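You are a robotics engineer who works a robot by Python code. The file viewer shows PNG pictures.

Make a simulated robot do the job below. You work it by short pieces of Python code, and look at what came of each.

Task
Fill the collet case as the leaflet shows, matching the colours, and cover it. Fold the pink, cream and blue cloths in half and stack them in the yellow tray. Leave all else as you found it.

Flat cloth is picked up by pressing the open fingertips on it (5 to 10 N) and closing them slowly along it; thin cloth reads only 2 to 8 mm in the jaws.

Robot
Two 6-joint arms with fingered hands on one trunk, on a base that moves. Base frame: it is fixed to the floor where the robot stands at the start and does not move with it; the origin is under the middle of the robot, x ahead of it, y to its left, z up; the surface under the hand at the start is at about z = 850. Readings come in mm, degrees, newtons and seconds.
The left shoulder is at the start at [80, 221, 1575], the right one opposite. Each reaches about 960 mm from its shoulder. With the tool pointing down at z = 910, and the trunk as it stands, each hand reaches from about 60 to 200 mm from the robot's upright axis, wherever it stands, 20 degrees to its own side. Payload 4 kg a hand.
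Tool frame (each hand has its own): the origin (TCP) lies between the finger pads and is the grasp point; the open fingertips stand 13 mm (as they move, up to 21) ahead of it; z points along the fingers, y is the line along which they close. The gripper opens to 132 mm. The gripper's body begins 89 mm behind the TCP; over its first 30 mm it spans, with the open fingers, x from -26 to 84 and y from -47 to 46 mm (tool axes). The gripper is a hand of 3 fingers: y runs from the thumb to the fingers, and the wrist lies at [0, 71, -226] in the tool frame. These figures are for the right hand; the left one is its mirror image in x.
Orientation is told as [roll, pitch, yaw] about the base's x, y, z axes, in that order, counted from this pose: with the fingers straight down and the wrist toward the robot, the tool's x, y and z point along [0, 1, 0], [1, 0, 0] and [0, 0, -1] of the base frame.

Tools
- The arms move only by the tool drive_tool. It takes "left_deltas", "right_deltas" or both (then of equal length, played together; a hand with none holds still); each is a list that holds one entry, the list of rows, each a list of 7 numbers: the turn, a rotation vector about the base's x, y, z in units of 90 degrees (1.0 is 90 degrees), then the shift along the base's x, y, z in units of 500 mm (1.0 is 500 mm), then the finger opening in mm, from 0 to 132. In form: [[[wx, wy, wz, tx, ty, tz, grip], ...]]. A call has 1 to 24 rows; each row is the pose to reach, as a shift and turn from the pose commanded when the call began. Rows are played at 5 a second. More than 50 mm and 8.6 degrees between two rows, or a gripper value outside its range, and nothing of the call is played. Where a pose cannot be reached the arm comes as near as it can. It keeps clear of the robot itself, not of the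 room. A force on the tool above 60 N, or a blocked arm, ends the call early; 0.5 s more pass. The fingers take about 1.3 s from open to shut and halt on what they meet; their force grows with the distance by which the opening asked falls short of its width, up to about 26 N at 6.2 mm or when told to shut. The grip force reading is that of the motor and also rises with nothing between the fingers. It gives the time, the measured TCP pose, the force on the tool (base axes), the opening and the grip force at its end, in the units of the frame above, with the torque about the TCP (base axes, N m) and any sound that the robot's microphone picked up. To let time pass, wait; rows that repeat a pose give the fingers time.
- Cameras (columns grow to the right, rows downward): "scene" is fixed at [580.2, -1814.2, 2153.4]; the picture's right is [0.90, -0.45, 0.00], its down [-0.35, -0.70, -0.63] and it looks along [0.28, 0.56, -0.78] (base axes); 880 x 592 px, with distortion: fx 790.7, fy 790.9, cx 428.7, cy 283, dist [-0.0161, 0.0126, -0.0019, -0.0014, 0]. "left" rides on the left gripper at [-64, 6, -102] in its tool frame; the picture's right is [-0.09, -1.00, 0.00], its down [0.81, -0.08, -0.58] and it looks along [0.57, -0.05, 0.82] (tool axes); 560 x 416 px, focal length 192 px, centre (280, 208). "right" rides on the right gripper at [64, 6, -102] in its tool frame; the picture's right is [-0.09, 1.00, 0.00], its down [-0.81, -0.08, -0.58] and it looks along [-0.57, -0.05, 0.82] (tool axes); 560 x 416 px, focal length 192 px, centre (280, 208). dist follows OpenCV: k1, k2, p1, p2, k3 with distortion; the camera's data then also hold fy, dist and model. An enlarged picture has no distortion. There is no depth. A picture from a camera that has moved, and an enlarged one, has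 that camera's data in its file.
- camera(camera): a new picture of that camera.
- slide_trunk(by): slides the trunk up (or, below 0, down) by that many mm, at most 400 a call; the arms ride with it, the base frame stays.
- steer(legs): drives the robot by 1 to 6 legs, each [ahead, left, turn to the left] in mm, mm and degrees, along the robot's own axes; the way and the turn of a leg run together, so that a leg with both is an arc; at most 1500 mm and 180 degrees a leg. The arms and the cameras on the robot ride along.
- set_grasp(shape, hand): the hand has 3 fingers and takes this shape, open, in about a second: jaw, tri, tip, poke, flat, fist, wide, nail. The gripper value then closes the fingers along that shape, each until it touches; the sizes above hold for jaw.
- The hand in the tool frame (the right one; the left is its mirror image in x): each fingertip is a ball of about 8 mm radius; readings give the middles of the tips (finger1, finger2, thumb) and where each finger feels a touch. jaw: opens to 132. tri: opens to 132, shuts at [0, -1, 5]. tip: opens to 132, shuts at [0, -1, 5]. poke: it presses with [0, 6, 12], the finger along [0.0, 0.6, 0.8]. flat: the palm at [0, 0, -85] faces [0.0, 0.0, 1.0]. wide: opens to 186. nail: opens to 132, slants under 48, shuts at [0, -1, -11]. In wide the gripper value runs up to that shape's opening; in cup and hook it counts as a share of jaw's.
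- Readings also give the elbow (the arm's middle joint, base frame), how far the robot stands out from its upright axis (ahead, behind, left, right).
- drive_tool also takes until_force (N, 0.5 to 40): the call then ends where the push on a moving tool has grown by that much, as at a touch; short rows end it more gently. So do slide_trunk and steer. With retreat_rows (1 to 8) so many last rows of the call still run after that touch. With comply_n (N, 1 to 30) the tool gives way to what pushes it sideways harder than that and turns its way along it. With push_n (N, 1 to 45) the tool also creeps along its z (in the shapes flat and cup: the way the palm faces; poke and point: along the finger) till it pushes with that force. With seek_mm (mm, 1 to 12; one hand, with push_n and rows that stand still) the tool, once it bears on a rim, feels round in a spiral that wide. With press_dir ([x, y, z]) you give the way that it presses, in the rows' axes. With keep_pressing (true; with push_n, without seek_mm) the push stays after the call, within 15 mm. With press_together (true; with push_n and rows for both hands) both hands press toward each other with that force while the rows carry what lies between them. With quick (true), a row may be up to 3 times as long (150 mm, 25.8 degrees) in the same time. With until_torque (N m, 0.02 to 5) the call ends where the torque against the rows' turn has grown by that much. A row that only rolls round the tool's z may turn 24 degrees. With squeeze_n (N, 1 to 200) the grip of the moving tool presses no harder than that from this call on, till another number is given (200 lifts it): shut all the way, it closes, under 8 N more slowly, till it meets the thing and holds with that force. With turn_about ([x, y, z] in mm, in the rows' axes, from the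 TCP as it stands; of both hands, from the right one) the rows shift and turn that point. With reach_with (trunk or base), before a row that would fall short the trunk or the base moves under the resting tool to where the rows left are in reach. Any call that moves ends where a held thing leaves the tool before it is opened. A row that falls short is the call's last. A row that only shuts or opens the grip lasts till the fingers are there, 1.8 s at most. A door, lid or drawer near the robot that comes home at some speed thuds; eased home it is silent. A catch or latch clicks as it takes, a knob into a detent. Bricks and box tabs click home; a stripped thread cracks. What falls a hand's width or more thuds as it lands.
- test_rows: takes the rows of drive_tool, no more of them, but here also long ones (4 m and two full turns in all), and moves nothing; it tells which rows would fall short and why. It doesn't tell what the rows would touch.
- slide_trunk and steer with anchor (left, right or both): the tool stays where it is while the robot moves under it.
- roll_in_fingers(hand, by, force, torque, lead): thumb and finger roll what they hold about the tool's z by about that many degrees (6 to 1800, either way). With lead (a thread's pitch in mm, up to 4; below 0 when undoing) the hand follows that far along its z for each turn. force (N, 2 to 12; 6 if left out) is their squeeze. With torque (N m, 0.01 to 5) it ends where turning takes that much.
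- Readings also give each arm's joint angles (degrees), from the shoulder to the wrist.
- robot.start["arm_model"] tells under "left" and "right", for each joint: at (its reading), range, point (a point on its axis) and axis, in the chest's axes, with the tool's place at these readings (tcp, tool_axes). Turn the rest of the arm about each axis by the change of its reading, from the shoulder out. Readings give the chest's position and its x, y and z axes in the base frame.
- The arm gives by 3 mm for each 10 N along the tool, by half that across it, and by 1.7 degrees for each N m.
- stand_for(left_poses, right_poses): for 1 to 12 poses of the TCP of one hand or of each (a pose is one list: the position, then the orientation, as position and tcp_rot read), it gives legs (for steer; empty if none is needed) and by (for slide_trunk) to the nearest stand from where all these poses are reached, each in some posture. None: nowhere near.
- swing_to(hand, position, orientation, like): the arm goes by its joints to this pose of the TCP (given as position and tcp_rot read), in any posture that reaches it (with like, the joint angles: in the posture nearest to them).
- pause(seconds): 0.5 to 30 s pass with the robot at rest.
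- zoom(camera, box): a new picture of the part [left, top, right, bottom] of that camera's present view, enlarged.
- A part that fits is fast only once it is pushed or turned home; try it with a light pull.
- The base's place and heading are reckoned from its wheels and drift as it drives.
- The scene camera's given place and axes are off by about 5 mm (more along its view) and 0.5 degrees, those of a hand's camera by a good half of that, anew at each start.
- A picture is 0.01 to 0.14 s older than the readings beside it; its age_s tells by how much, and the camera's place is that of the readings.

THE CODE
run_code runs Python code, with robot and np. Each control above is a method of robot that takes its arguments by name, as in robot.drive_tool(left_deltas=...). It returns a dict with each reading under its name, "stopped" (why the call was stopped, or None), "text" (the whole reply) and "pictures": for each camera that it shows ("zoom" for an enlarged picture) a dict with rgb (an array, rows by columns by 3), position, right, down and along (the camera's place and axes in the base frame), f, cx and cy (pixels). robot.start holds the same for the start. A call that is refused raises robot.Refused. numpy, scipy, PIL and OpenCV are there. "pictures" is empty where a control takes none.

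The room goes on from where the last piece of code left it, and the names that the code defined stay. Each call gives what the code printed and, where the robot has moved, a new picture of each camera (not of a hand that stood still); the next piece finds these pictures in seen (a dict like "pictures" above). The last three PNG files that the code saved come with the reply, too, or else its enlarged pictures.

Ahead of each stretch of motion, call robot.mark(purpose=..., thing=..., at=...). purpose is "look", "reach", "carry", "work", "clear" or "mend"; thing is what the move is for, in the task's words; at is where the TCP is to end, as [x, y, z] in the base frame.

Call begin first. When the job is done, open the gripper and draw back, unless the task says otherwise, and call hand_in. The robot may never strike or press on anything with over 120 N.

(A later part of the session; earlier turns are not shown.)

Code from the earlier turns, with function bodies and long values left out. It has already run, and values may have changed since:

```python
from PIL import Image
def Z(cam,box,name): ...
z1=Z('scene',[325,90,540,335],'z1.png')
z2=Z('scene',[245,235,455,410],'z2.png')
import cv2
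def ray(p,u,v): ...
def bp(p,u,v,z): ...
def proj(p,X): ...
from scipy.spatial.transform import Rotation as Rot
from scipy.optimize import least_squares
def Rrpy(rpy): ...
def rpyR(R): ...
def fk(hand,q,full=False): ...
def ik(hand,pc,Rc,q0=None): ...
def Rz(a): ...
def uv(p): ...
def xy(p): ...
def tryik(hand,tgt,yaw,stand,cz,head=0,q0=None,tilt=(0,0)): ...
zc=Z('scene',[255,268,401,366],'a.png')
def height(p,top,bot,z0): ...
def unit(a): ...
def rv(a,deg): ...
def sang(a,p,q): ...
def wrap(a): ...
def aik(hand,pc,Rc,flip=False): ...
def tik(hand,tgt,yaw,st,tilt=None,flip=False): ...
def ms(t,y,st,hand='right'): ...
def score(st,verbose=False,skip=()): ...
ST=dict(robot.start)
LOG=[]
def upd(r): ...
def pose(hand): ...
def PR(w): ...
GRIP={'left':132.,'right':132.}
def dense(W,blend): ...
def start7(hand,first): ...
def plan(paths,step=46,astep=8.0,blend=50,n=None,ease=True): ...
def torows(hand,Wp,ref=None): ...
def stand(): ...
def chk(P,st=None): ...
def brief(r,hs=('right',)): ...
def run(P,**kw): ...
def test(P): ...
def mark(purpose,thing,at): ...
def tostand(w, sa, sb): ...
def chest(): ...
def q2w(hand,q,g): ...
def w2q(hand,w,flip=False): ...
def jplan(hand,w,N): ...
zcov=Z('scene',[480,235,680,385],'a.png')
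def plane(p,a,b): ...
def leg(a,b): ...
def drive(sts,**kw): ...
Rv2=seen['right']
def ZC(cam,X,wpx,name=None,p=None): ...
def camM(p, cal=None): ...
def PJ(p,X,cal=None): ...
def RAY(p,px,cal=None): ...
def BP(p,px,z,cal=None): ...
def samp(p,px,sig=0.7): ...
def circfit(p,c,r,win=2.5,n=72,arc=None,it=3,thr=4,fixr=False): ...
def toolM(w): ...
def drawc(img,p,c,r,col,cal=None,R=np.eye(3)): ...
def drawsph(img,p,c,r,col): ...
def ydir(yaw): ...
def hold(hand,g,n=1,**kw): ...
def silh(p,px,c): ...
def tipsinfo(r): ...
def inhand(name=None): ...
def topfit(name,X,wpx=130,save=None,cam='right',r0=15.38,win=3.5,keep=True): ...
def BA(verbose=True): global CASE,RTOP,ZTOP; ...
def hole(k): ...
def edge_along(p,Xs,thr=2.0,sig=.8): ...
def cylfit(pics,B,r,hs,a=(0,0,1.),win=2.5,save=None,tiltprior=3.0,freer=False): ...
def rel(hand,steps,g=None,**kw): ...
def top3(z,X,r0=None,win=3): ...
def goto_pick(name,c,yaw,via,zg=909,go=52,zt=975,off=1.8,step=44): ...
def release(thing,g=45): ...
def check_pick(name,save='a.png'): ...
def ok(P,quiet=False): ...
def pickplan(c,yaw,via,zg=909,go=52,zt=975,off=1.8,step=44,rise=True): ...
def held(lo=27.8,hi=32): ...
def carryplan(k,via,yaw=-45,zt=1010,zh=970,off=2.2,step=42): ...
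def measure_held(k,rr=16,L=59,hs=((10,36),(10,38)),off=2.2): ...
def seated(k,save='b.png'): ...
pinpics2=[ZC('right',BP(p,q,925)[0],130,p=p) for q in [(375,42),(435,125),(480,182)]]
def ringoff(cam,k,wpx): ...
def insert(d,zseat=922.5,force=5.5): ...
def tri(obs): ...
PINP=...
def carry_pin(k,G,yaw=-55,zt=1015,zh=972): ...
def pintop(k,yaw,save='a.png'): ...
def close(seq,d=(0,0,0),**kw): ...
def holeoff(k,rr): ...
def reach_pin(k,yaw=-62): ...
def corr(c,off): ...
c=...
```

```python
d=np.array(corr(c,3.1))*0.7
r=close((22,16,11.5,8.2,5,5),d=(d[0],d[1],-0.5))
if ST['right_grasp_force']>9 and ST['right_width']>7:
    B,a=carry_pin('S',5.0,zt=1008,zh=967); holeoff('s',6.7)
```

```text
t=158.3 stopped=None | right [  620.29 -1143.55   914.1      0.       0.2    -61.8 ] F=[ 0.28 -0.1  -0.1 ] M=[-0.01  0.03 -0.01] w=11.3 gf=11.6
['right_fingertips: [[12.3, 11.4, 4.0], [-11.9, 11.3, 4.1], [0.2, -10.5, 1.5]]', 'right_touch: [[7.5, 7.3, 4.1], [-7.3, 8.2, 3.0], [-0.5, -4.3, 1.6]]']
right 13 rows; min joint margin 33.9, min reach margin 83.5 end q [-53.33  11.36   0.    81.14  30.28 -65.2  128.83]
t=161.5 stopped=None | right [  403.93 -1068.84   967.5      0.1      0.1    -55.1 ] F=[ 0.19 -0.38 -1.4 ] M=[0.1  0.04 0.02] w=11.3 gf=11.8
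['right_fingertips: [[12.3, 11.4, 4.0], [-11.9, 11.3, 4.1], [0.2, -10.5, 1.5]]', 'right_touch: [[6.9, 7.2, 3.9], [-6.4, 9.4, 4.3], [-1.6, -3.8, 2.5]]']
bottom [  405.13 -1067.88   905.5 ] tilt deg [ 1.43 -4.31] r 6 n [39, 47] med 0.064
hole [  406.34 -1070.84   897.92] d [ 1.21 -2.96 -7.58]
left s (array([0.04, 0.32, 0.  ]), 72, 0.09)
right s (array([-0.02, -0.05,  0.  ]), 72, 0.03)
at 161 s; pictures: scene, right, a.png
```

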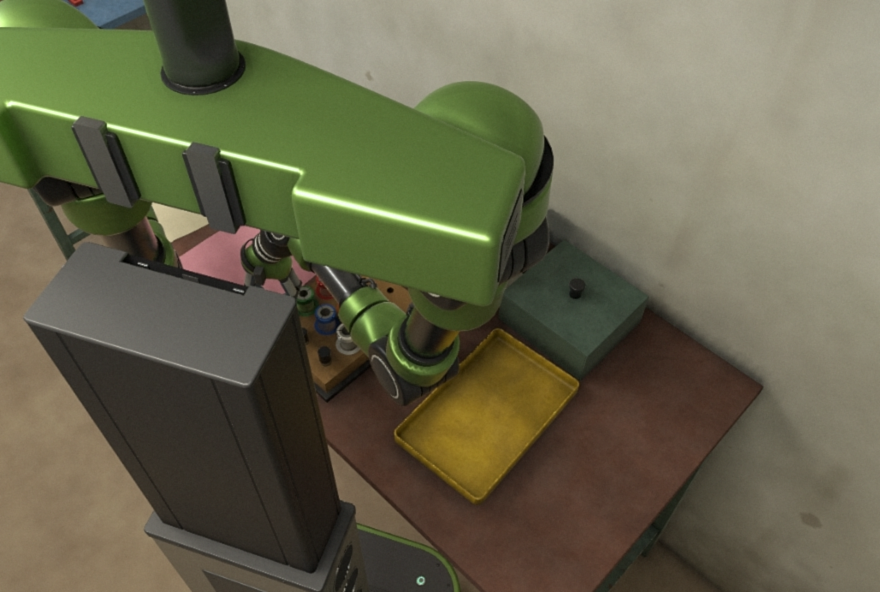

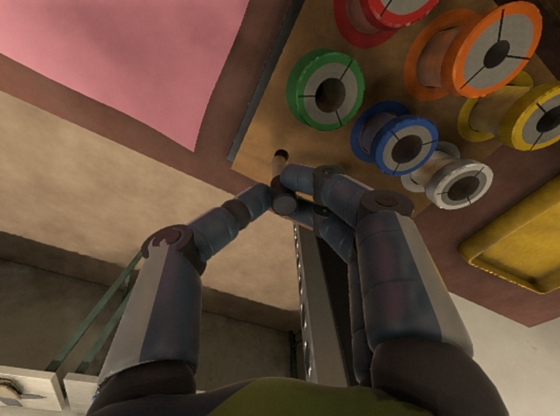

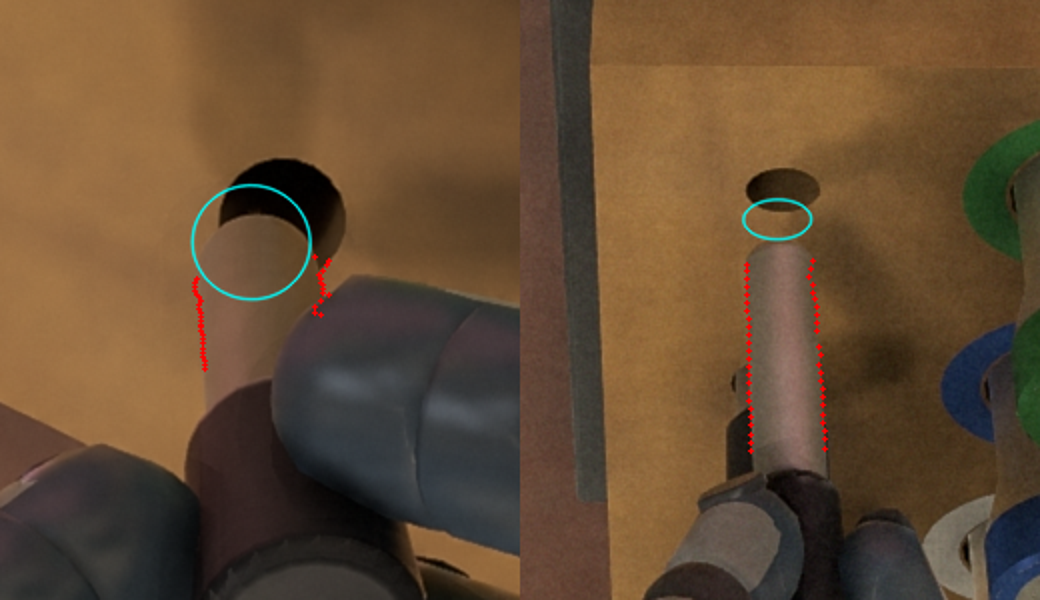

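```python
def relrot(hand,steps,**kw):
    rows=[[*[float(x) for x in xy(s[3:6])/90],*[float(x) for x in xy(s[:3])/500],float(s[6] if len(s)>6 else GRIP[hand])] for s in steps]
    r=upd(robot.drive_tool(**{hand+'_deltas':[rows]},**kw)); GRIP[hand]=rows[-1][6]; brief(r,(hand,)); LOG.append(r['text']); return r
r=relrot('right',[(-.2,.8,-3,-2,-.7,0),(-.35,1.5,-6,-4,-1.35,0)])
w=pose('right'); B0=np.array([hole('s')[0],hole('s')[1],w[2]-57])
a_=ZC('right',B0+[0,0,15],100); b_=ZC('left',B0+[0,0,15],94)
B,a=cylfit([a_,b_],B0,6,[(5,25),(5,36)],save='a.png',tiltprior=3,win=2); print(hole('s')-B)
```

```text
t=162.3 stopped=None | right [  404.01 -1067.07   960.9     -1.2     -4.1    -55.1 ] F=[ 0.18 -0.7  -1.1 ] M=[0.14 0.03 0.01] w=11.3 gf=12.4
bottom [  406.75 -1070.31   903.9 ] tilt deg [0.12 0.29] r 6 n [36, 48] med 0.042
[-0.41 -0.52 -5.98]
at 162 s; pictures: scene, right, a.png
```

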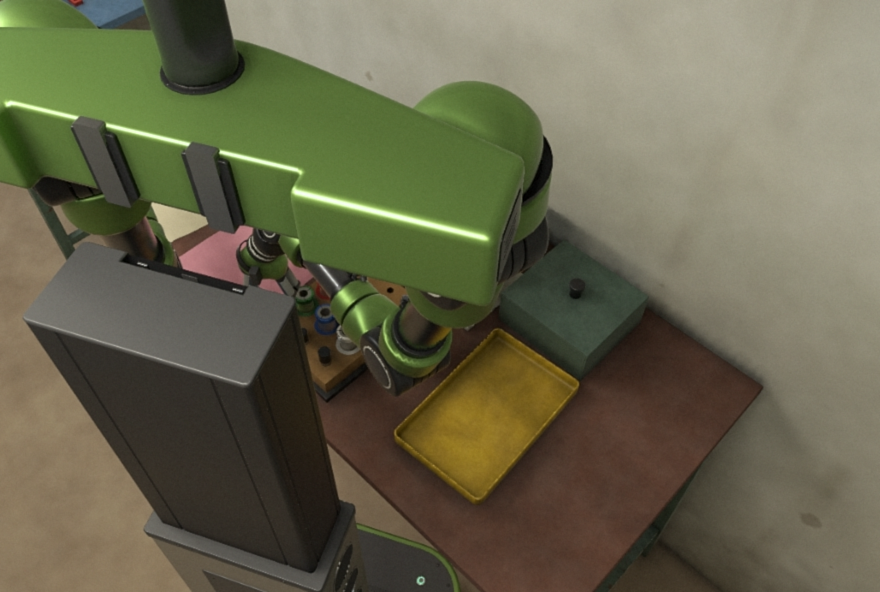

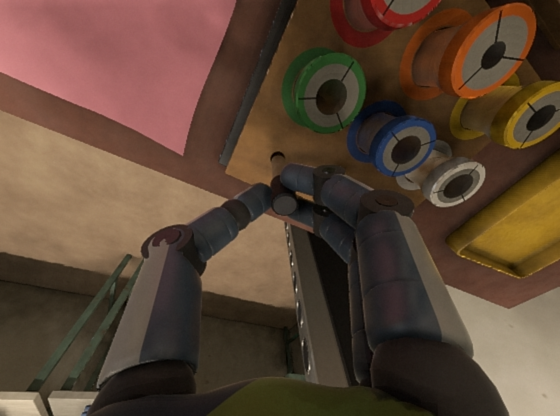

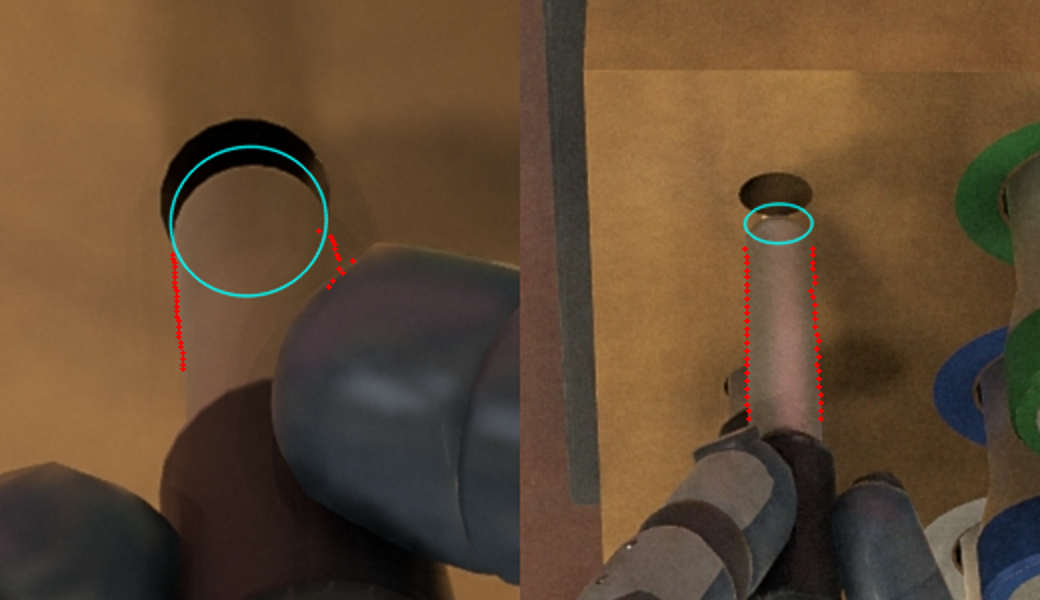

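```python
r=insert((-0.4,-0.4),zseat=921.5,force=4.5)
if pose('right')[2]<925: release('small pin',24)
def height2(p,top,bot,z0):
    B=BP(p,bot,z0)[0]; o,d=RAY(p,top); d=d[0]; s=np.dot(B[:2]-o[:2],d[:2])/np.dot(d[:2],d[:2]); X=o+s*d; return X,B
print(height2(zcov,(467,474),(441,568),850),height2(zcov,(132,224),(121,324),850),height2(zcov,(709,240),(679,333),850))
for z in (931,935): print(z,BP(zcov,[(467,474),(132,224),(378,18),(709,240)],z))
print('Rv2',tri([(zcov,(467,474)),(Rv2,(278,207))]),tri([(zcov,(709,240)),(Rv2,(139,77))]),tri([(zcov,(378,18)),(Rv2,(62,202))]))
s=ZC('scene',(843,-1443,950),146,'a.png')
```

```text
t=164.5 stopped=None | right [  403.53 -1066.9    921.5     -1.1     -4.1    -55.1 ] F=[-0.03  0.22  3.  ] M=[-0.1  -0.04 -0.03] w=10.9 gf=11.5
['right_fingertips: [[12.3, 11.4, 4.0], [-11.9, 11.3, 4.1], [0.2, -10.5, 1.5]]', 'right_touch: [[7.3, 7.7, 3.5], [-6.7, 7.7, 3.8], [-0.3, -4.0, 1.6]]']
t=165.8 stopped=None | right [  403.62 -1067.57   919.      -1.2     -4.1    -55.1 ] F=[-0.25  0.51 -0.1 ] M=[-0.07 -0.04 -0.01] w=23.7 gf=0.0
(array([  739.47, -1552.24,   933.59]), array([  739.54, -1552.39,   850.  ])) (array([  740.03, -1341.19,   934.76]), array([  740.15, -1341.36,   850.  ])) (array([  940.08, -1550.84,   928.46]), array([  940.55, -1552.1 ,   850.  ]))
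931 [[  741.12 -1551.48   931.  ]
 [  742.42 -1339.42   931.  ]
 [  938.71 -1340.1    931.  ]
 [  938.06 -1551.59   931.  ]]
935 [[  738.57 -1552.66   935.  ]
 [  739.87 -1341.3    935.  ]
 [  935.51 -1341.98   935.  ]
 [  934.87 -1552.77   935.  ]]
Rv2 (array([  737.85, -1553.59,   935.75]), [0.68, 0.68]) (array([  933.22, -1553.35,   937.1 ]), [0.05, 0.05]) (array([  932.45, -1343.78,   938.9 ]), [0.04, 0.04])
at 166 s; pictures: scene, right, a.png
```

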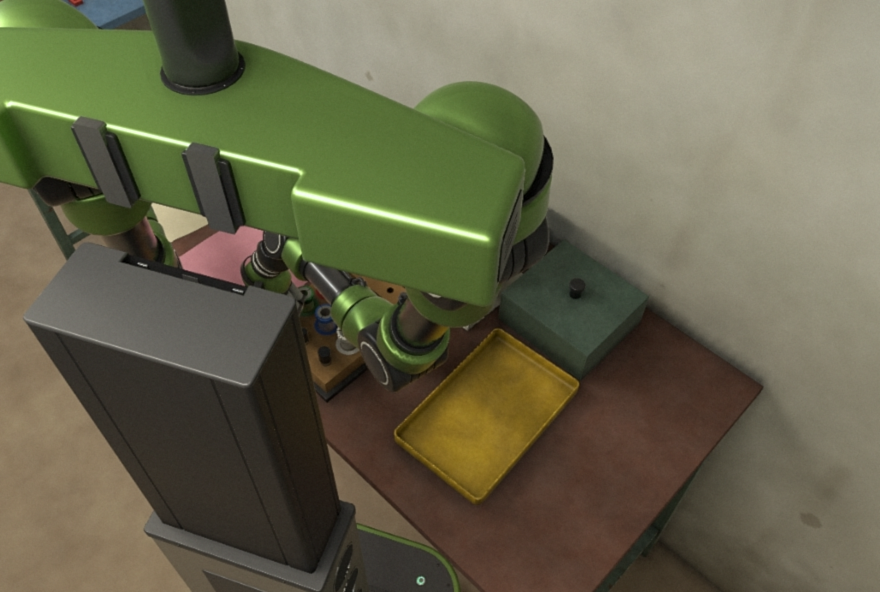

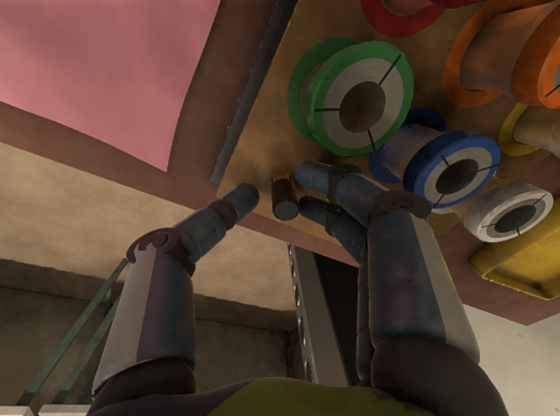

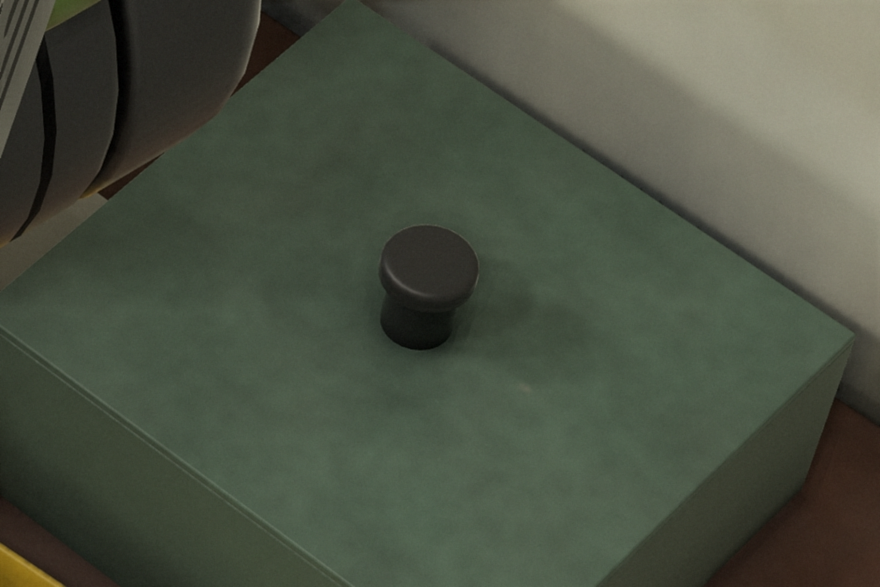

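```python
blk=np.vstack([BP(zc,[(448,19),(24,327),(851,350)],CASE[2]),BP(z2,(358,499),CASE[2])]); print(blk,blk.mean(0),CASE)
print('base plate',BP(z2,[(123,326),(363,548),(620,337)],864))
K0=np.array([836.5,-1447.6,936.])
print('neck',silh(s,[(381,318),(454,322)],K0),'head',silh(s,[(378,275),(480,272)],K0))
o,d=RAY(s,(430,262)); d=d[0]; t=np.dot(K0[:2]-o[:2],d[:2])/np.dot(d[:2],d[:2]); print('knob top',o+t*d)
print('neck foot',BP(s,(417,320),936))
img=s['rgb'].copy()
for z,rr in [(936,13),(960,17.5),(968,16.5)]: drawc(img,s,[K0[0],K0[1],z],rr,(0,255,255))
Image.fromarray(img[190:390,330:530]).resize((800,800),Image.BICUBIC).save('a.png')
for y in (-60,-75,-90,-100):
    print(y,[round(ms(p,y,stand()),1) for p in [(836,-1447,954),(836,-1447,1000),(640,-1420,1030),(540,-1300,1060),(465,-1135,1060),(465,-1135,968)]])
```

```text
[[  555.81 -1034.95   897.92]
 [  372.61 -1035.74   897.92]
 [  556.54 -1234.7    897.92]
 [  373.79 -1235.52   897.92]] [  464.69 -1135.23   897.92] [  464.52 -1134.64   897.92     0.17    57.99    63.98    25.4 ]
base plate [[  364.61 -1026.63   864.  ]
 [  366.06 -1243.46   864.  ]
 [  567.02 -1242.45   864.  ]]
neck [ 11.55 -11.77] head [ 15.5  -16.05]
knob top [  836.42 -1447.45   967.93]
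neck foot [[  837.51 -1447.05   936.  ]]
-60 [np.float64(13.7), np.float64(7.3), np.float64(4.4), np.float64(18.6), np.float64(32.5), np.float64(45.6)]
-75 [np.float64(21.5), np.float64(15.4), np.float64(13.9), np.float64(23.0), np.float64(23.3), np.float64(29.4)]
-90 [np.float64(30.1), np.float64(24.0), np.float64(23.8), np.float64(21.1), np.float64(6.8), np.float64(10.0)]
-100 [np.float64(36.0), np.float64(29.9), np.float64(26.5), np.float64(19.7), np.float64(-4.8), np.float64(-4.1)]
at 166 s; pictures: a.png
```

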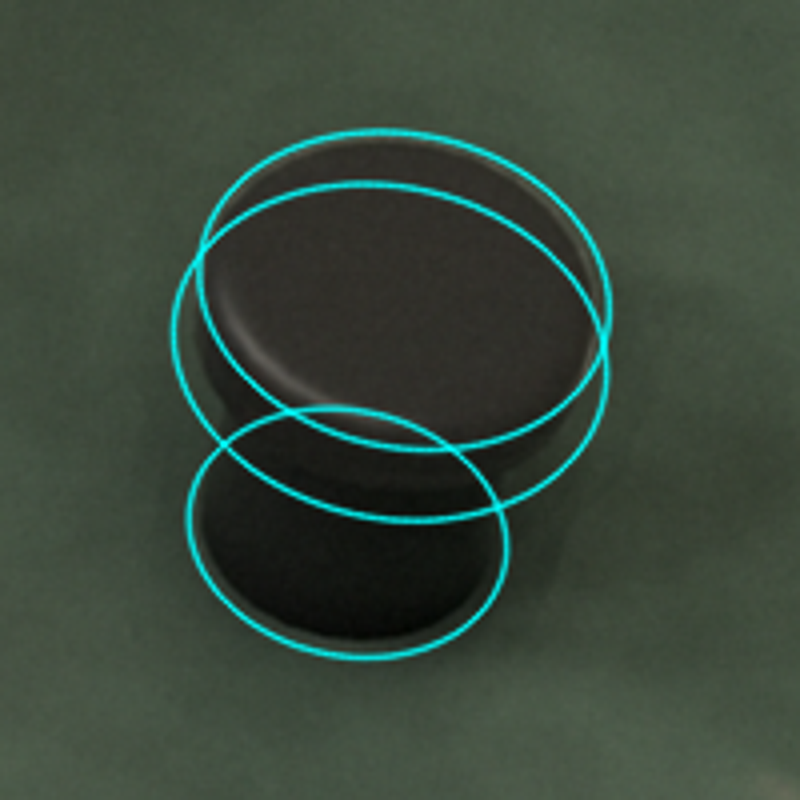

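```python
z1['cam']='scene'
print('leaf foot',tri([(z1,(525,574)),(pinpics2[2],(409,199))]))
o,d=RAY(z1,(672,267)); d=d[0]
for vv in (-1315,-1322): print('leaf top',o+d*(vv-o[1])/d[1])
KN=np.array([836.6,-1447.4,968.]); yw=-75; g=KN-2.5*ydir(yw)
w0=pose('right')
Pk=plan({'right':[[w0[0],w0[1],975,0,0,-55,24],[620,-1290,1005,0,0,-65,46],[g[0]-40,g[1],1010,0,0,yw,48],[g[0],g[1],1005,0,0,yw,48],[g[0],g[1],975,0,0,yw,48]]},step=44,blend=[22,100,30,15])
Pk['right']=np.vstack([Pk['right'],[[g[0],g[1],z,0,0,yw,48] for z in (965,958.5,955.5)]]); chk(Pk); print(ok(Pk))
Q={'right':np.array([[404,-1067,980,0,0,-55,24],[620,-1290,1005,0,0,-65,46],[g[0],g[1],1005,0,0,yw,48],[g[0],g[1]-10,1000,0,0,yw,48],[720,-1460,1062,0,0,yw,48],[660,-1460,1064,0,0,yw,48],[612,-1460,1064,0,0,yw,48],[590,-1400,1064,0,0,yw,48],[560,-1330,1064,0,0,yw,48],[465,-1133,1060,0,0,yw,48],[465,-1133,969,0,0,yw,48]])}
chk(Q); print(ok(Q)); print(Pk['right'])
```

```text
leaf foot (array([  669.81, -1320.11,   856.55]), [1.3, 1.3])
leaf top [  829.96 -1315.    1102.89]
leaf top [  819.82 -1322.    1115.17]
right 20 rows; min joint margin 13.4, min reach margin 89.3 end q [ 19.51  17.96   0.    69.86  39.64 -93.55  82.65]
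True
right 11 rows; min joint margin 4.1, min reach margin 117.0 end q [-45.91   1.33   0.    93.79  23.22 -61.93 142.7 ]
True
[[  403.62 -1067.57   941.98    -0.71    -2.42   -55.06    24.  ]
 [  414.87 -1079.14   976.12    -0.01    -0.03   -55.52    25.14]
 [  443.82 -1108.9    980.57     0.       0.     -56.86    28.09]
 [  472.82 -1138.7    984.59     0.       0.     -58.2     31.04]
 [  501.82 -1168.51   988.61     0.       0.     -59.54    33.98]
 [  530.81 -1198.32   992.63     0.       0.     -60.88    36.93]
 [  559.84 -1228.1    996.62     0.       0.     -62.22    39.85]
 [  589.26 -1257.56  1000.11     0.       0.     -63.64    42.36]
 [  619.19 -1286.57  1002.94     0.       0.     -65.15    44.33]
 [  649.61 -1315.12  1005.12     0.       0.     -66.75    45.75]
 [  680.51 -1343.2   1006.65     0.       0.     -68.45    46.63]
 [  711.8  -1370.86  1007.61     0.       0.     -70.22    47.04]
 [  743.14 -1398.47  1008.5      0.       0.     -72.      47.4 ]
 [  774.49 -1426.07  1009.39     0.       0.     -73.78    47.76]
 [  811.15 -1444.7   1008.05     0.       0.     -74.98    48.  ]
 [  835.9  -1444.99   991.71     0.       0.     -75.      48.  ]
 [  835.95 -1444.99   975.       0.       0.     -75.      48.  ]
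 [  835.95 -1444.99   965.       0.       0.     -75.      48.  ]
 [  835.95 -1444.99   958.5      0.       0.     -75.      48.  ]
 [  835.95 -1444.99   955.5      0.       0.     -75.      48.  ]]
at 166 s; pictures: scene
```

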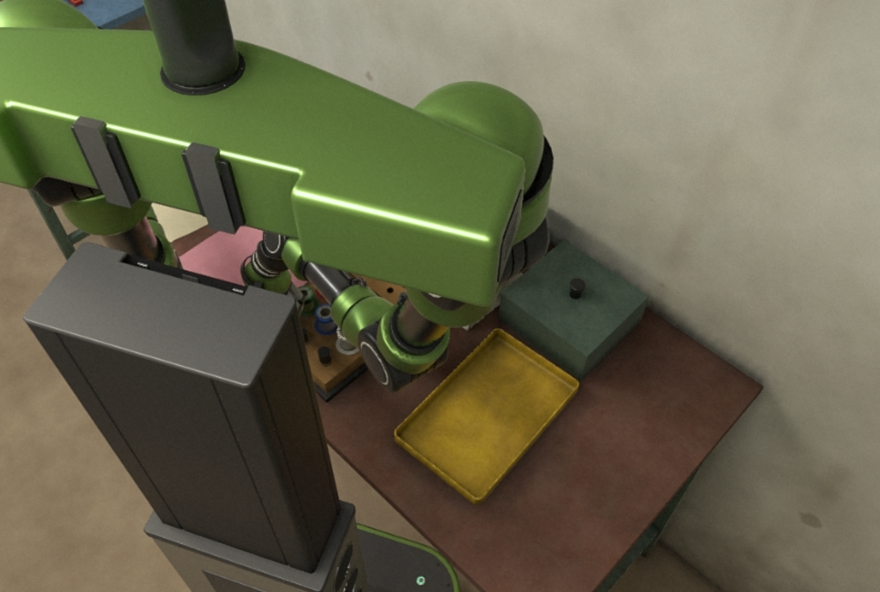

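```python
Pk=plan({'right':[[w0[0],w0[1],975,0,0,-55,24],[630,-1335,1005,0,0,-68,46],[g[0]-40,g[1],1010,0,0,yw,48],[g[0],g[1],1005,0,0,yw,48],[g[0],g[1],975,0,0,yw,48]]},step=44,blend=[22,100,30,15])
Pk['right']=np.vstack([Pk['right'],[[g[0],g[1],z,0,0,yw,48] for z in (965,958.5,955.5)]]); chk(Pk)
if ok(Pk):
    mark('reach','cover',Pk['right'][-1]); r=run(Pk)
    z=ZC('right',KN,150); f=circfit(z,KN-[0,0,3],16,win=3,arc=(yw+90+80,yw+90+280),fixr=True); o,R=toolM(pose('right')); print(f['c'],f['rms'],f['n'],R.T@(f['c']-o))
    img=z['rgb'].copy(); drawc(img,z,f['c'],16,(0,255,255)); drawc(img,z,[KN[0],KN[1],936],12,(255,0,255)); Image.fromarray(img).save('a.png')
    zl=ZC('left',hole('blue')+[0,0,15],120,'b.png')
```

```text
right 20 rows; min joint margin 13.2, min reach margin 89.3 end q [ 19.51  17.96   0.    69.86  39.64 -93.55  82.65]
t=170.6 stopped=None | right [  836.31 -1445.32   955.9      0.1      0.     -75.  ] F=[0.64 0.31 0.  ] M=[-0.04  0.11 -0.01] w=46.3 gf=0.0
[  831.52 -1448.61   965.  ] 0.08776652828511423 61 [-5.47  1.93 -9.11]
at 171 s; pictures: scene, right, a.png, b.png
```

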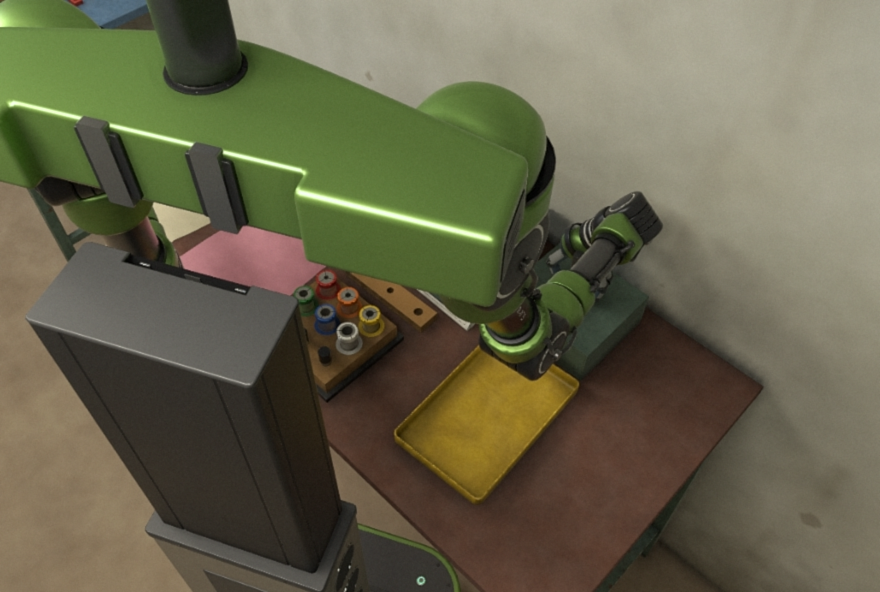

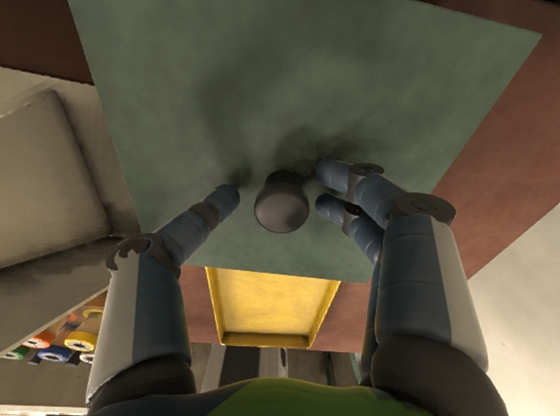

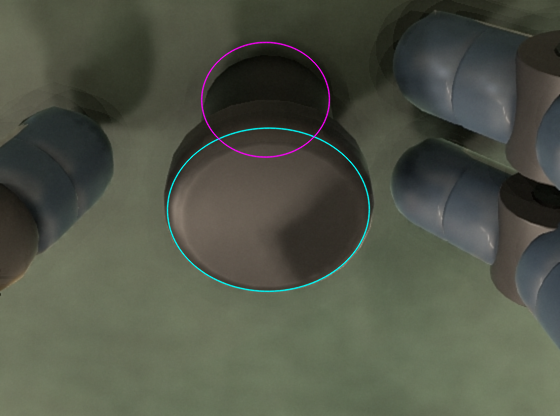

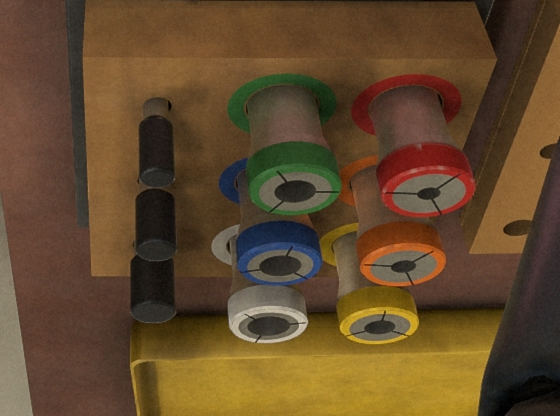

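```python
p=dict(seen['right']); p['cam']='right'
zk=z
print('knob top',tri([(s,(430,262)),(zk,(268,214))]))
Xc=BP(p,(542,35),938)[0]; zcn=ZC('right',Xc,94,'a.png',p=p); print(PJ(zcn,Xc))
Xd=BP(p,(340,280),938)[0]
for zz in (936,938,940):
    f=circfit(zk,[835,-1447.5,zz],12,win=3,arc=(yw+90-70,yw+90+70),fixr=True); f2=circfit(s,[835,-1447.5,zz],12,win=3,arc=(140,290),fixr=True); print(zz,f['c'],f['rms'],f2['c'],f2['rms'])
```

```text
knob top (array([  835.19, -1448.03,   969.58]), [0.07, 0.07])
[[453.29 172.21]]
936 [  834.24 -1448.14   936.  ] 0.06355181626579051 [  837.01 -1447.02   936.  ] 0.046695292146738676
938 [  835.08 -1448.04   938.  ] 0.060482553221604826 [  835.59 -1447.77   938.  ] 0.052225496843941635
940 [  835.94 -1447.96   940.  ] 0.08355502603879375 [  834.18 -1448.53   940.  ] 0.0577391154144458
at 171 s; pictures: a.png
```

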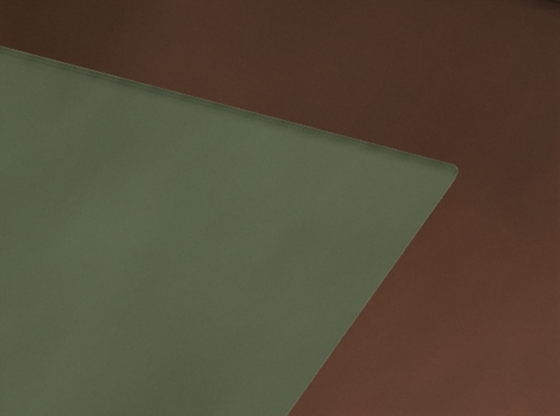

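```python
r=close((38,30,24,19,14,14),d=(-1.7,-0.3,1.5),squeeze_n=15)
def linefit(p,A,B_,win=4,n=40,thr=3):
    A=np.array(A,float); B_=np.array(B_,float); t=unit(B_-A); nn=np.cross([0,0,1.],t); E=[]
    for s_ in np.linspace(0,1,n):
        e=edge_along(p,A+(B_-A)*s_+np.outer(np.linspace(-win,win,41),nn),thr=thr)
        if e is not None: E.append(e)
    if len(E)<6: return None
    X=BP(p,E,A[2]); a_=(X-A)@t; b_=(X-A)@nn; L=np.linalg.norm(B_-A)
    so=least_squares(lambda x:b_-x[0]-x[1]*(a_-L/2),[np.median(b_),0],loss='cauchy',f_scale=.2)
    return dict(mid=(A+B_)/2+nn*so.x[0],ang=np.degrees(so.x[1]),n=len(E),med=float(np.median(np.abs(so.fun))),px=np.array(E))
def cover_edges(c,zt,segs,cam='right',win=5):
    p=upd(robot.camera(camera=cam))['pictures'][cam]; out={}
    for nm,(a_,b_) in segs.items():
        A=np.array([c[0]+a_[0],c[1]+a_[1],zt]); B_=np.array([c[0]+b_[0],c[1]+b_[1],zt])
        pa,pb=proj(p,xy(A)),proj(p,xy(B_)); wp=max(94,min(500,1.25*max(abs(pa[0]-pb[0]),abs(pa[1]-pb[1])*1.35)))
        z=ZC(cam,(A+B_)/2,wp,p=p); f=linefit(z,A,B_,win=win); out[nm]=f
        print(nm,None if f is None else (f['mid'],round(f['ang'],2),f['n'],round(f['med'],2)))
    return out
SEG={'rear':((97.5,-95),(97.5,-45)),'right':((20,-105.5),(85,-105.5)),'left':((10,105.5),(75,105.5)),'front':((-97.5,-30),(-97.5,70))}
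E0=cover_edges((835.3,-1448),938.4,SEG); W0=pose('right')
```

```text
t=173.2 stopped=None | right [  834.55 -1444.92   956.3      0.1     -0.1    -75.  ] F=[ 0.6   0.22 -0.2 ] M=[-0.14  0.05 -0.03] w=20.9 gf=14.8
['right_fingertips: [[11.9, 16.2, 4.5], [-12.7, 17.5, 3.6], [-0.3, -15.8, 2.1]]', 'right_touch: [[7.1, 12.7, 5.3], [-7.9, 12.9, 4.4], [-1.0, -9.8, -0.7]]']
rear (array([  932.93, -1518.  ,   938.4 ]), np.float64(-0.0), 13, 0.0)
right (array([  887.8 , -1553.72,   938.4 ]), np.float64(-0.04), 39, 0.02)
left (array([  877.8 , -1342.56,   938.4 ]), np.float64(0.28), 35, 0.07)
front (array([  737.55, -1428.  ,   938.4 ]), np.float64(0.06), 39, 0.03)
at 173 s; pictures: scene, right, 322_zoom.png, 323_zoom.png, 324_zoom.png
```

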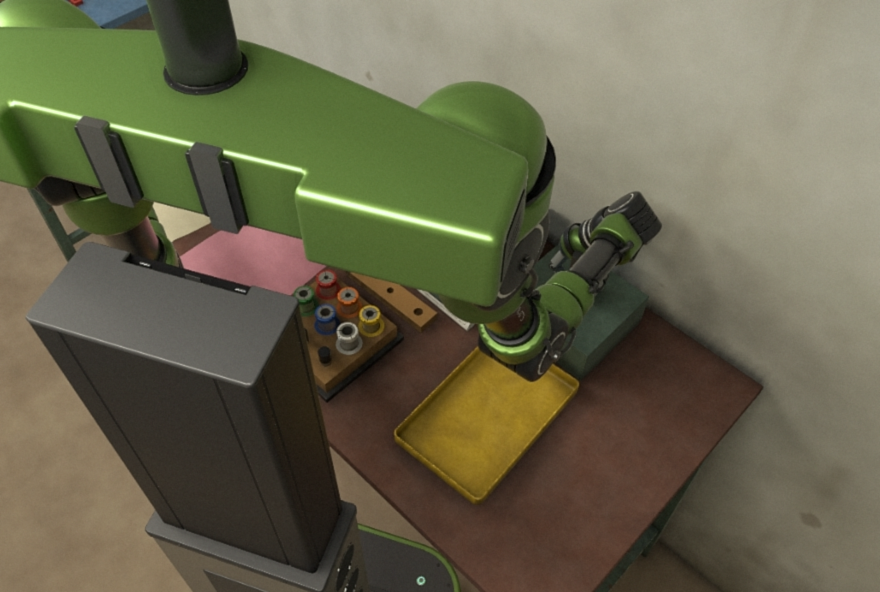

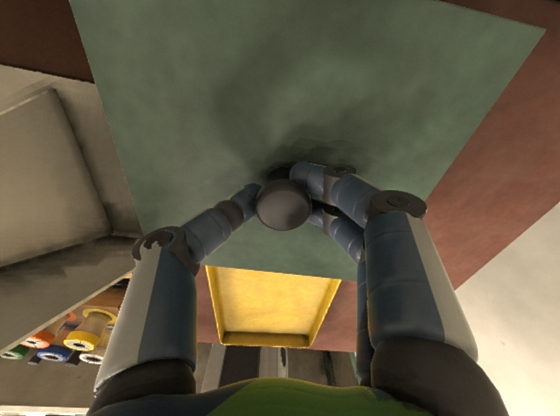

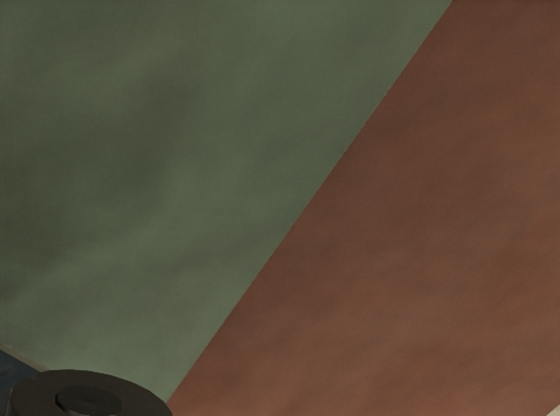

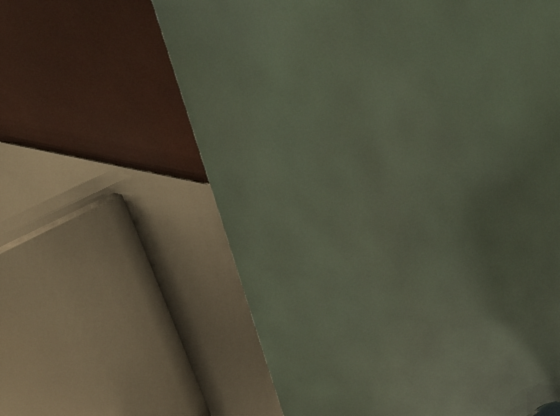

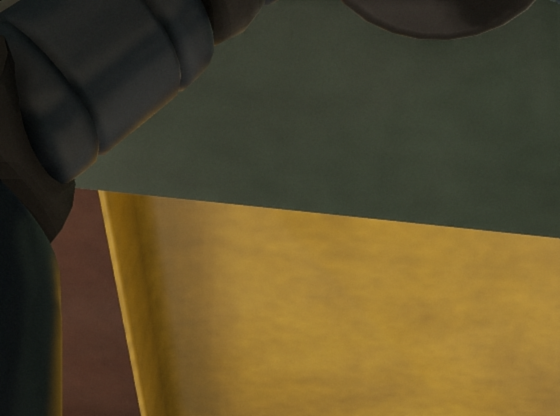

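```python
mark('carry','cover',(464,-1132,970))
w=pose('right')
r=run({'right':np.array([[w[0],w[1]+dv,w[2]+dz,0,0,-75,14] for dv,dz in [(0,3),(0,9),(-1,19),(-4,31),(-8,41),(-10,46)]])}); tipsinfo(r)
w=pose('right'); cc=w[:3]+[0.7,-3.2,-17.9]
E1=cover_edges(cc,cc[2],SEG,win=8); print(cc)
```

```text
t=174.9 stopped=None | right [  834.17 -1454.63  1002.6      0.1      0.1    -75.  ] F=[ 0.41  0.28 -5.3 ] M=[-0.01  0.07 -0.04] w=20.3 gf=14.7
['right_fingertips: [[11.9, 16.2, 4.5], [-12.9, 17.2, 4.8], [-0.3, -15.8, 2.1]]', 'right_touch: [[6.7, 14.2, 4.1], [-7.6, 13.6, 4.9], [-1.1, -9.4, 1.1]]']
rear None
right (array([  887.37, -1557.61,   984.7 ]), np.float64(0.68), 39, 0.04)
left (array([  877.37, -1348.92,   984.7 ]), np.float64(-0.76), 37, 0.06)
front (array([  734.95, -1437.83,   984.7 ]), np.float64(3.2), 38, 0.03)
[  834.87 -1457.83   984.7 ]
at 175 s; pictures: scene, right, 329_zoom.png, 330_zoom.png, 331_zoom.png
```

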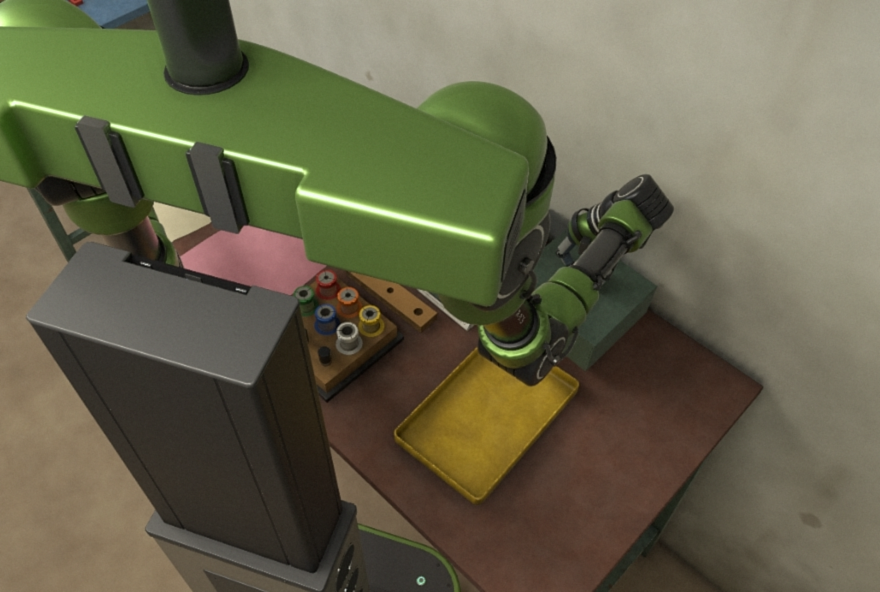

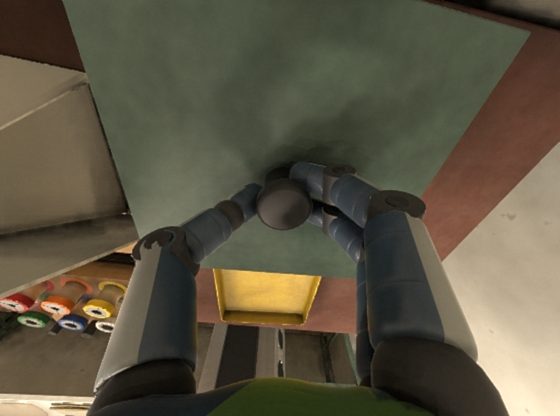

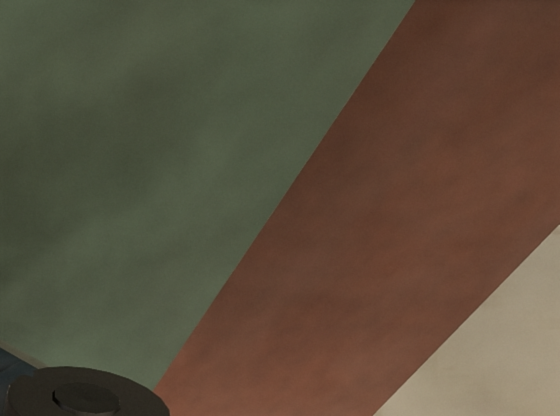

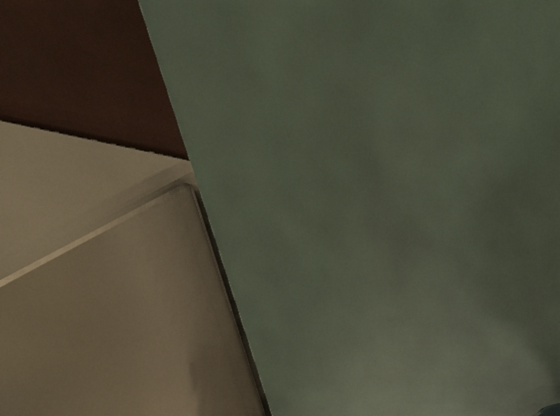

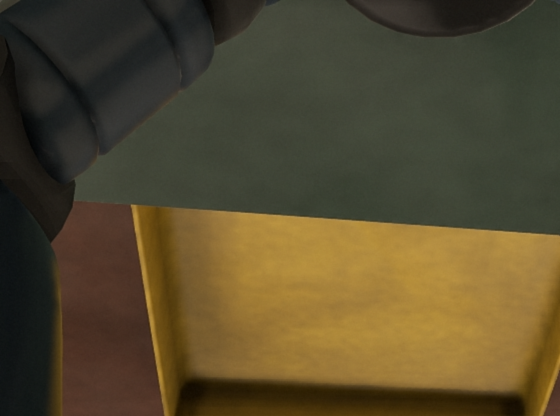

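```python
P=plan({'right':[[800,-1462,1045,0,0,-75,14],[720,-1464,1068,0,0,-75,14],[608,-1462,1068,0,0,-75,14],[464.5,-1132,1068,0,0,-75,14]]},step=30,blend=[25,30,28]); chk(P)
if ok(P):
    r=run(P); tipsinfo(r)
    lz=ZC('left',(465,-1135,960),190,'a.png')
```

```text
right 22 rows; min joint margin 3.0, min reach margin 135.4 end q [-45.98   3.29   0.   108.18  20.87 -77.08 149.3 ]
t=180.4 stopped=None | right [  464.37 -1131.95  1067.9      0.1      0.     -75.  ] F=[ 0.64  0.31 -4.4 ] M=[-0.05  0.08 -0.02] w=20.0 gf=15.4
['right_fingertips: [[11.9, 16.2, 4.5], [-12.9, 17.2, 4.8], [-0.3, -15.8, 2.1]]', 'right_touch: [[6.7, 13.5, 3.1], [-8.1, 12.8, 4.1], [-0.1, -9.0, 1.3]]']
at 180 s; pictures: scene, right, a.png
```

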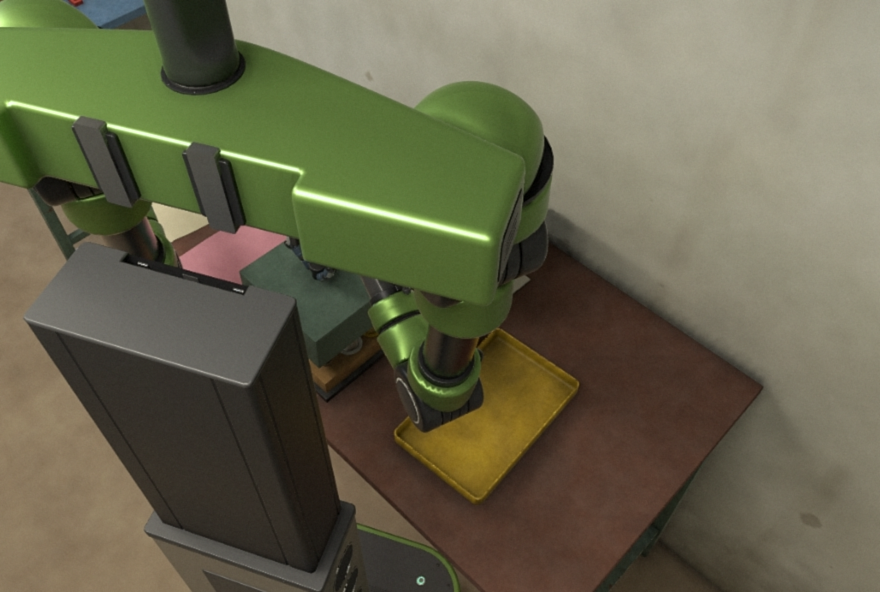

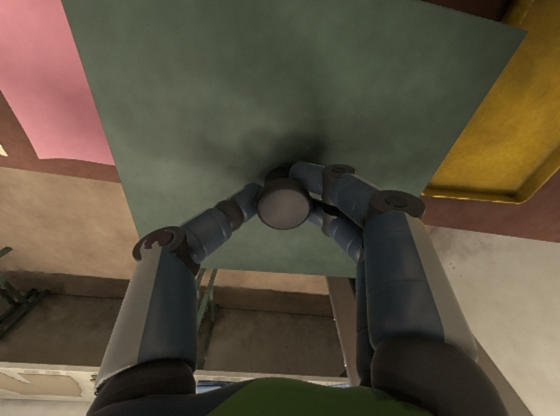

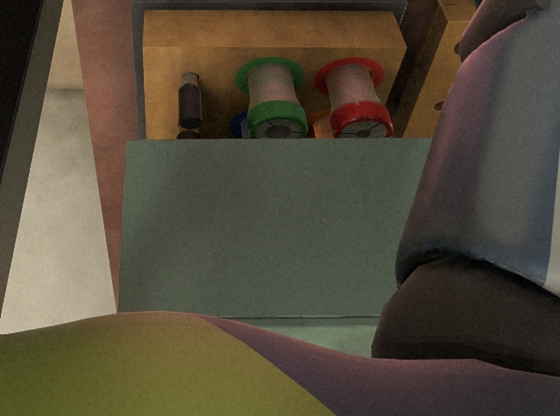

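```python
HU,HV,HH=97.7,105.6,88.2
def boxR(x): return Rot.from_rotvec(np.radians(x[3:6])).as_matrix()
def boxpt(x,q): return x[:3]+np.atleast_2d(q)@boxR(x).T   # origin: middle of the top face
EDG={'right':[((HU,-95,0),(HU,-55,0)),((20,-HV,0),(85,-HV,0)),((10,HV,0),(70,HV,0)),((-HU,-30,0),(-HU,70,0))],
     'left':[((-90,HV,-HH),(70,HV,-HH)),((-HU,HV,-HH+5),(-HU,HV,-10))],
     'scene':[((-90,-HV,-HH),(40,-HV,-HH)),((-HU,-100,-HH),(-HU,-55,-HH)),((-90,HV,0),(30,HV,0))]}
def fitbox(x0,EDG,wins=(8,3,1.5),save='a.png'):
    x=np.array(x0,float); pics=[]
    for cam,es in EDG.items():
        p=upd(robot.camera(camera=cam))['pictures'][cam]
        for a_,b_ in es:
            A,B_=boxpt(x,[a_,b_]); pa,pb=proj(p,xy(A)),proj(p,xy(B_)); wp=max(94 if cam!='scene' else 146,min(500,1.3*max(abs(pa[0]-pb[0]),abs(pa[1]-pb[1])*1.35)))
            pics.append((ZC(cam,(A+B_)/2,wp,p=p),a_,b_))
    for win in wins:
        D=[]
        for z,a_,b_ in pics:
            A,B_=boxpt(x,[a_,b_]); o,_=camM(z); E=[]
            for s_ in np.linspace(0,1,30):
                X=A+(B_-A)*s_; nn=unit(np.cross(B_-A,X-o)); e=edge_along(z,X+np.outer(np.linspace(-win,win,61),nn),thr=2.5)
                if e is not None: E.append(e)
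            D.append(np.array(E))
        def f(y):
            res=[]
            for (z,a_,b_),E in zip(pics,D):
                if not len(E): continue
                A,B_=boxpt(y,[a_,b_]); o,d=RAY(z,E); n=np.cross(d,B_-A); n/=np.linalg.norm(n,axis=1)[:,None]; res.append(n@(A-o))
            return np.concatenate(res+[(y-x0)*.02])
        so=least_squares(f,x,loss='cauchy',f_scale=max(.3,win/5)); x=so.x
    print('top centre',x[:3],'rotvec',x[3:],'bottom centre',boxpt(x,(0,0,-HH))[0],'n',[len(E) for E in D],'med',round(np.median(np.abs(so.fun)),2))
    ims=[]
    for (z,a_,b_),E in zip(pics,D):
        img=z['rgb'].copy(); q=PJ(z,boxpt(x,[a_,b_])); cv2.line(img,tuple(np.round(q[0]).astype(int)),tuple(np.round(q[1]).astype(int)),(0,255,255),1)
        for e in E: cv2.circle(img,(int(round(e[0])),int(round(e[1]))),2,(255,0,0),-1)
        ims.append(cv2.resize(img,(420,300)))
    while len(ims)%3: ims.append(ims[0]*0)
    Image.fromarray(np.vstack([np.hstack(ims[i:i+3]) for i in range(0,len(ims),3)])).save(save)
    return x
w=pose('right'); XB=fitbox(np.r_[w[:3]+[0.7,-2.5,-19],2.8,0,0],EDG)
```

```text
top centre [  465.13 -1135.35  1049.36] rotvec [3.36 0.64 0.26] bottom centre [  464.14 -1130.18   961.32] n [30, 30, 30, 27, 30, 29, 25, 22, 29] med 0.09
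at 180 s; pictures: a.png
```

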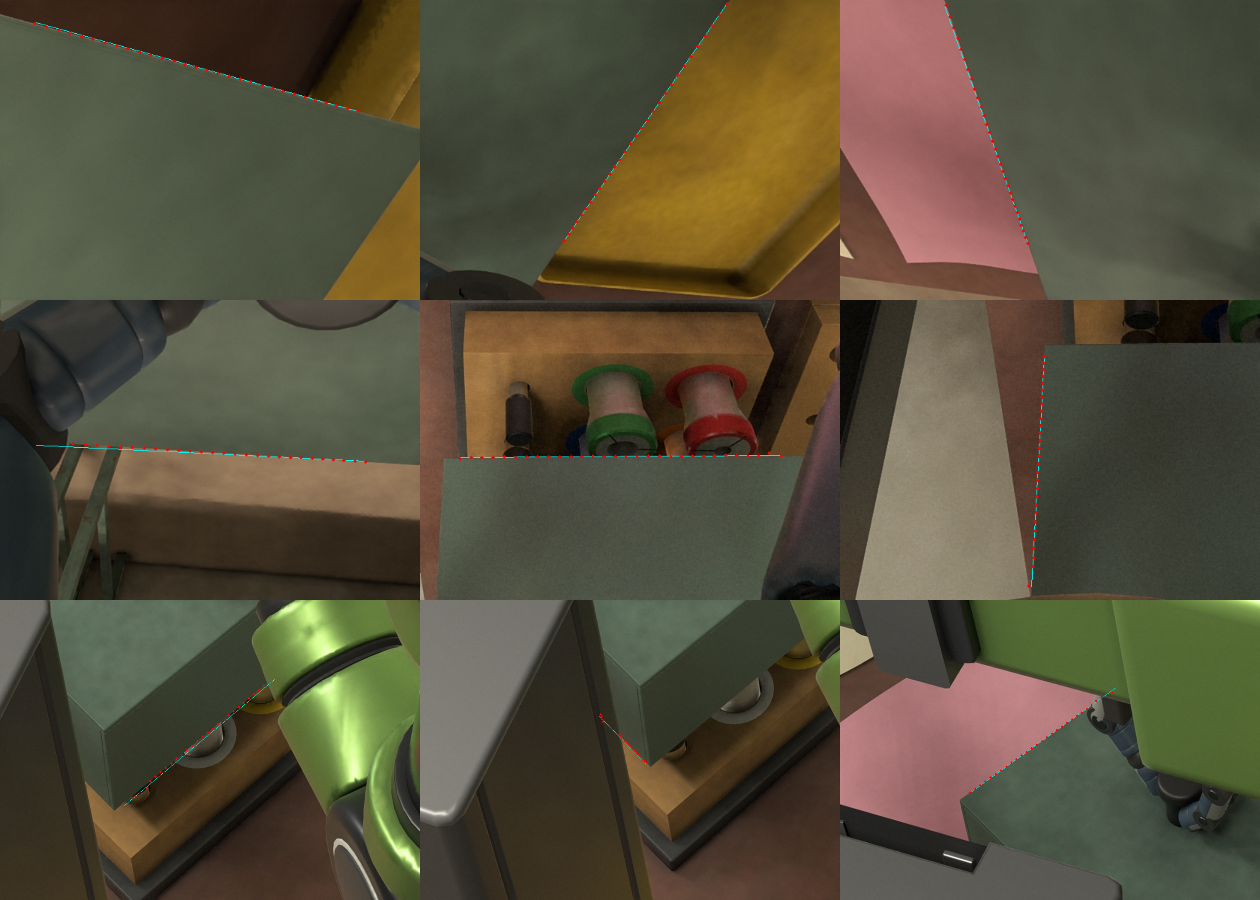

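```python
CT=np.array([464.6,-1134.9])
r=relrot('right',[(-.7*f,1.5*f,-dz,-3.36*f,-.64*f,0) for f,dz in [(.4,4),(.85,14),(1,28),(1,41),(1,50),(1,54)]])
w=pose('right')
EDG2=dict(EDG); EDG2['left']=EDG['left']+[((-90,HV,0),(30,HV,0))][:0]; EDG2['scene']=EDG['scene'][:2]
XB=fitbox(np.r_[CT,w[2]-18.3,0,0,.26],EDG2,wins=(4,2,1.2))
```

```text
t=182.1 stopped=None | right [  464.16 -1130.72  1014.3     -0.4     -3.2    -75.  ] F=[ 0.57 -0.2  -4.2 ] M=[ 0.04  0.08 -0.05] w=20.0 gf=14.7
top centre [  464.87 -1135.14   995.91] rotvec [0.29 0.14 0.34] bottom centre [  464.64 -1134.69   907.72] n [30, 30, 30, 27, 30, 30, 30, 23] med 0.1
at 182 s; pictures: scene, right, a.png
```

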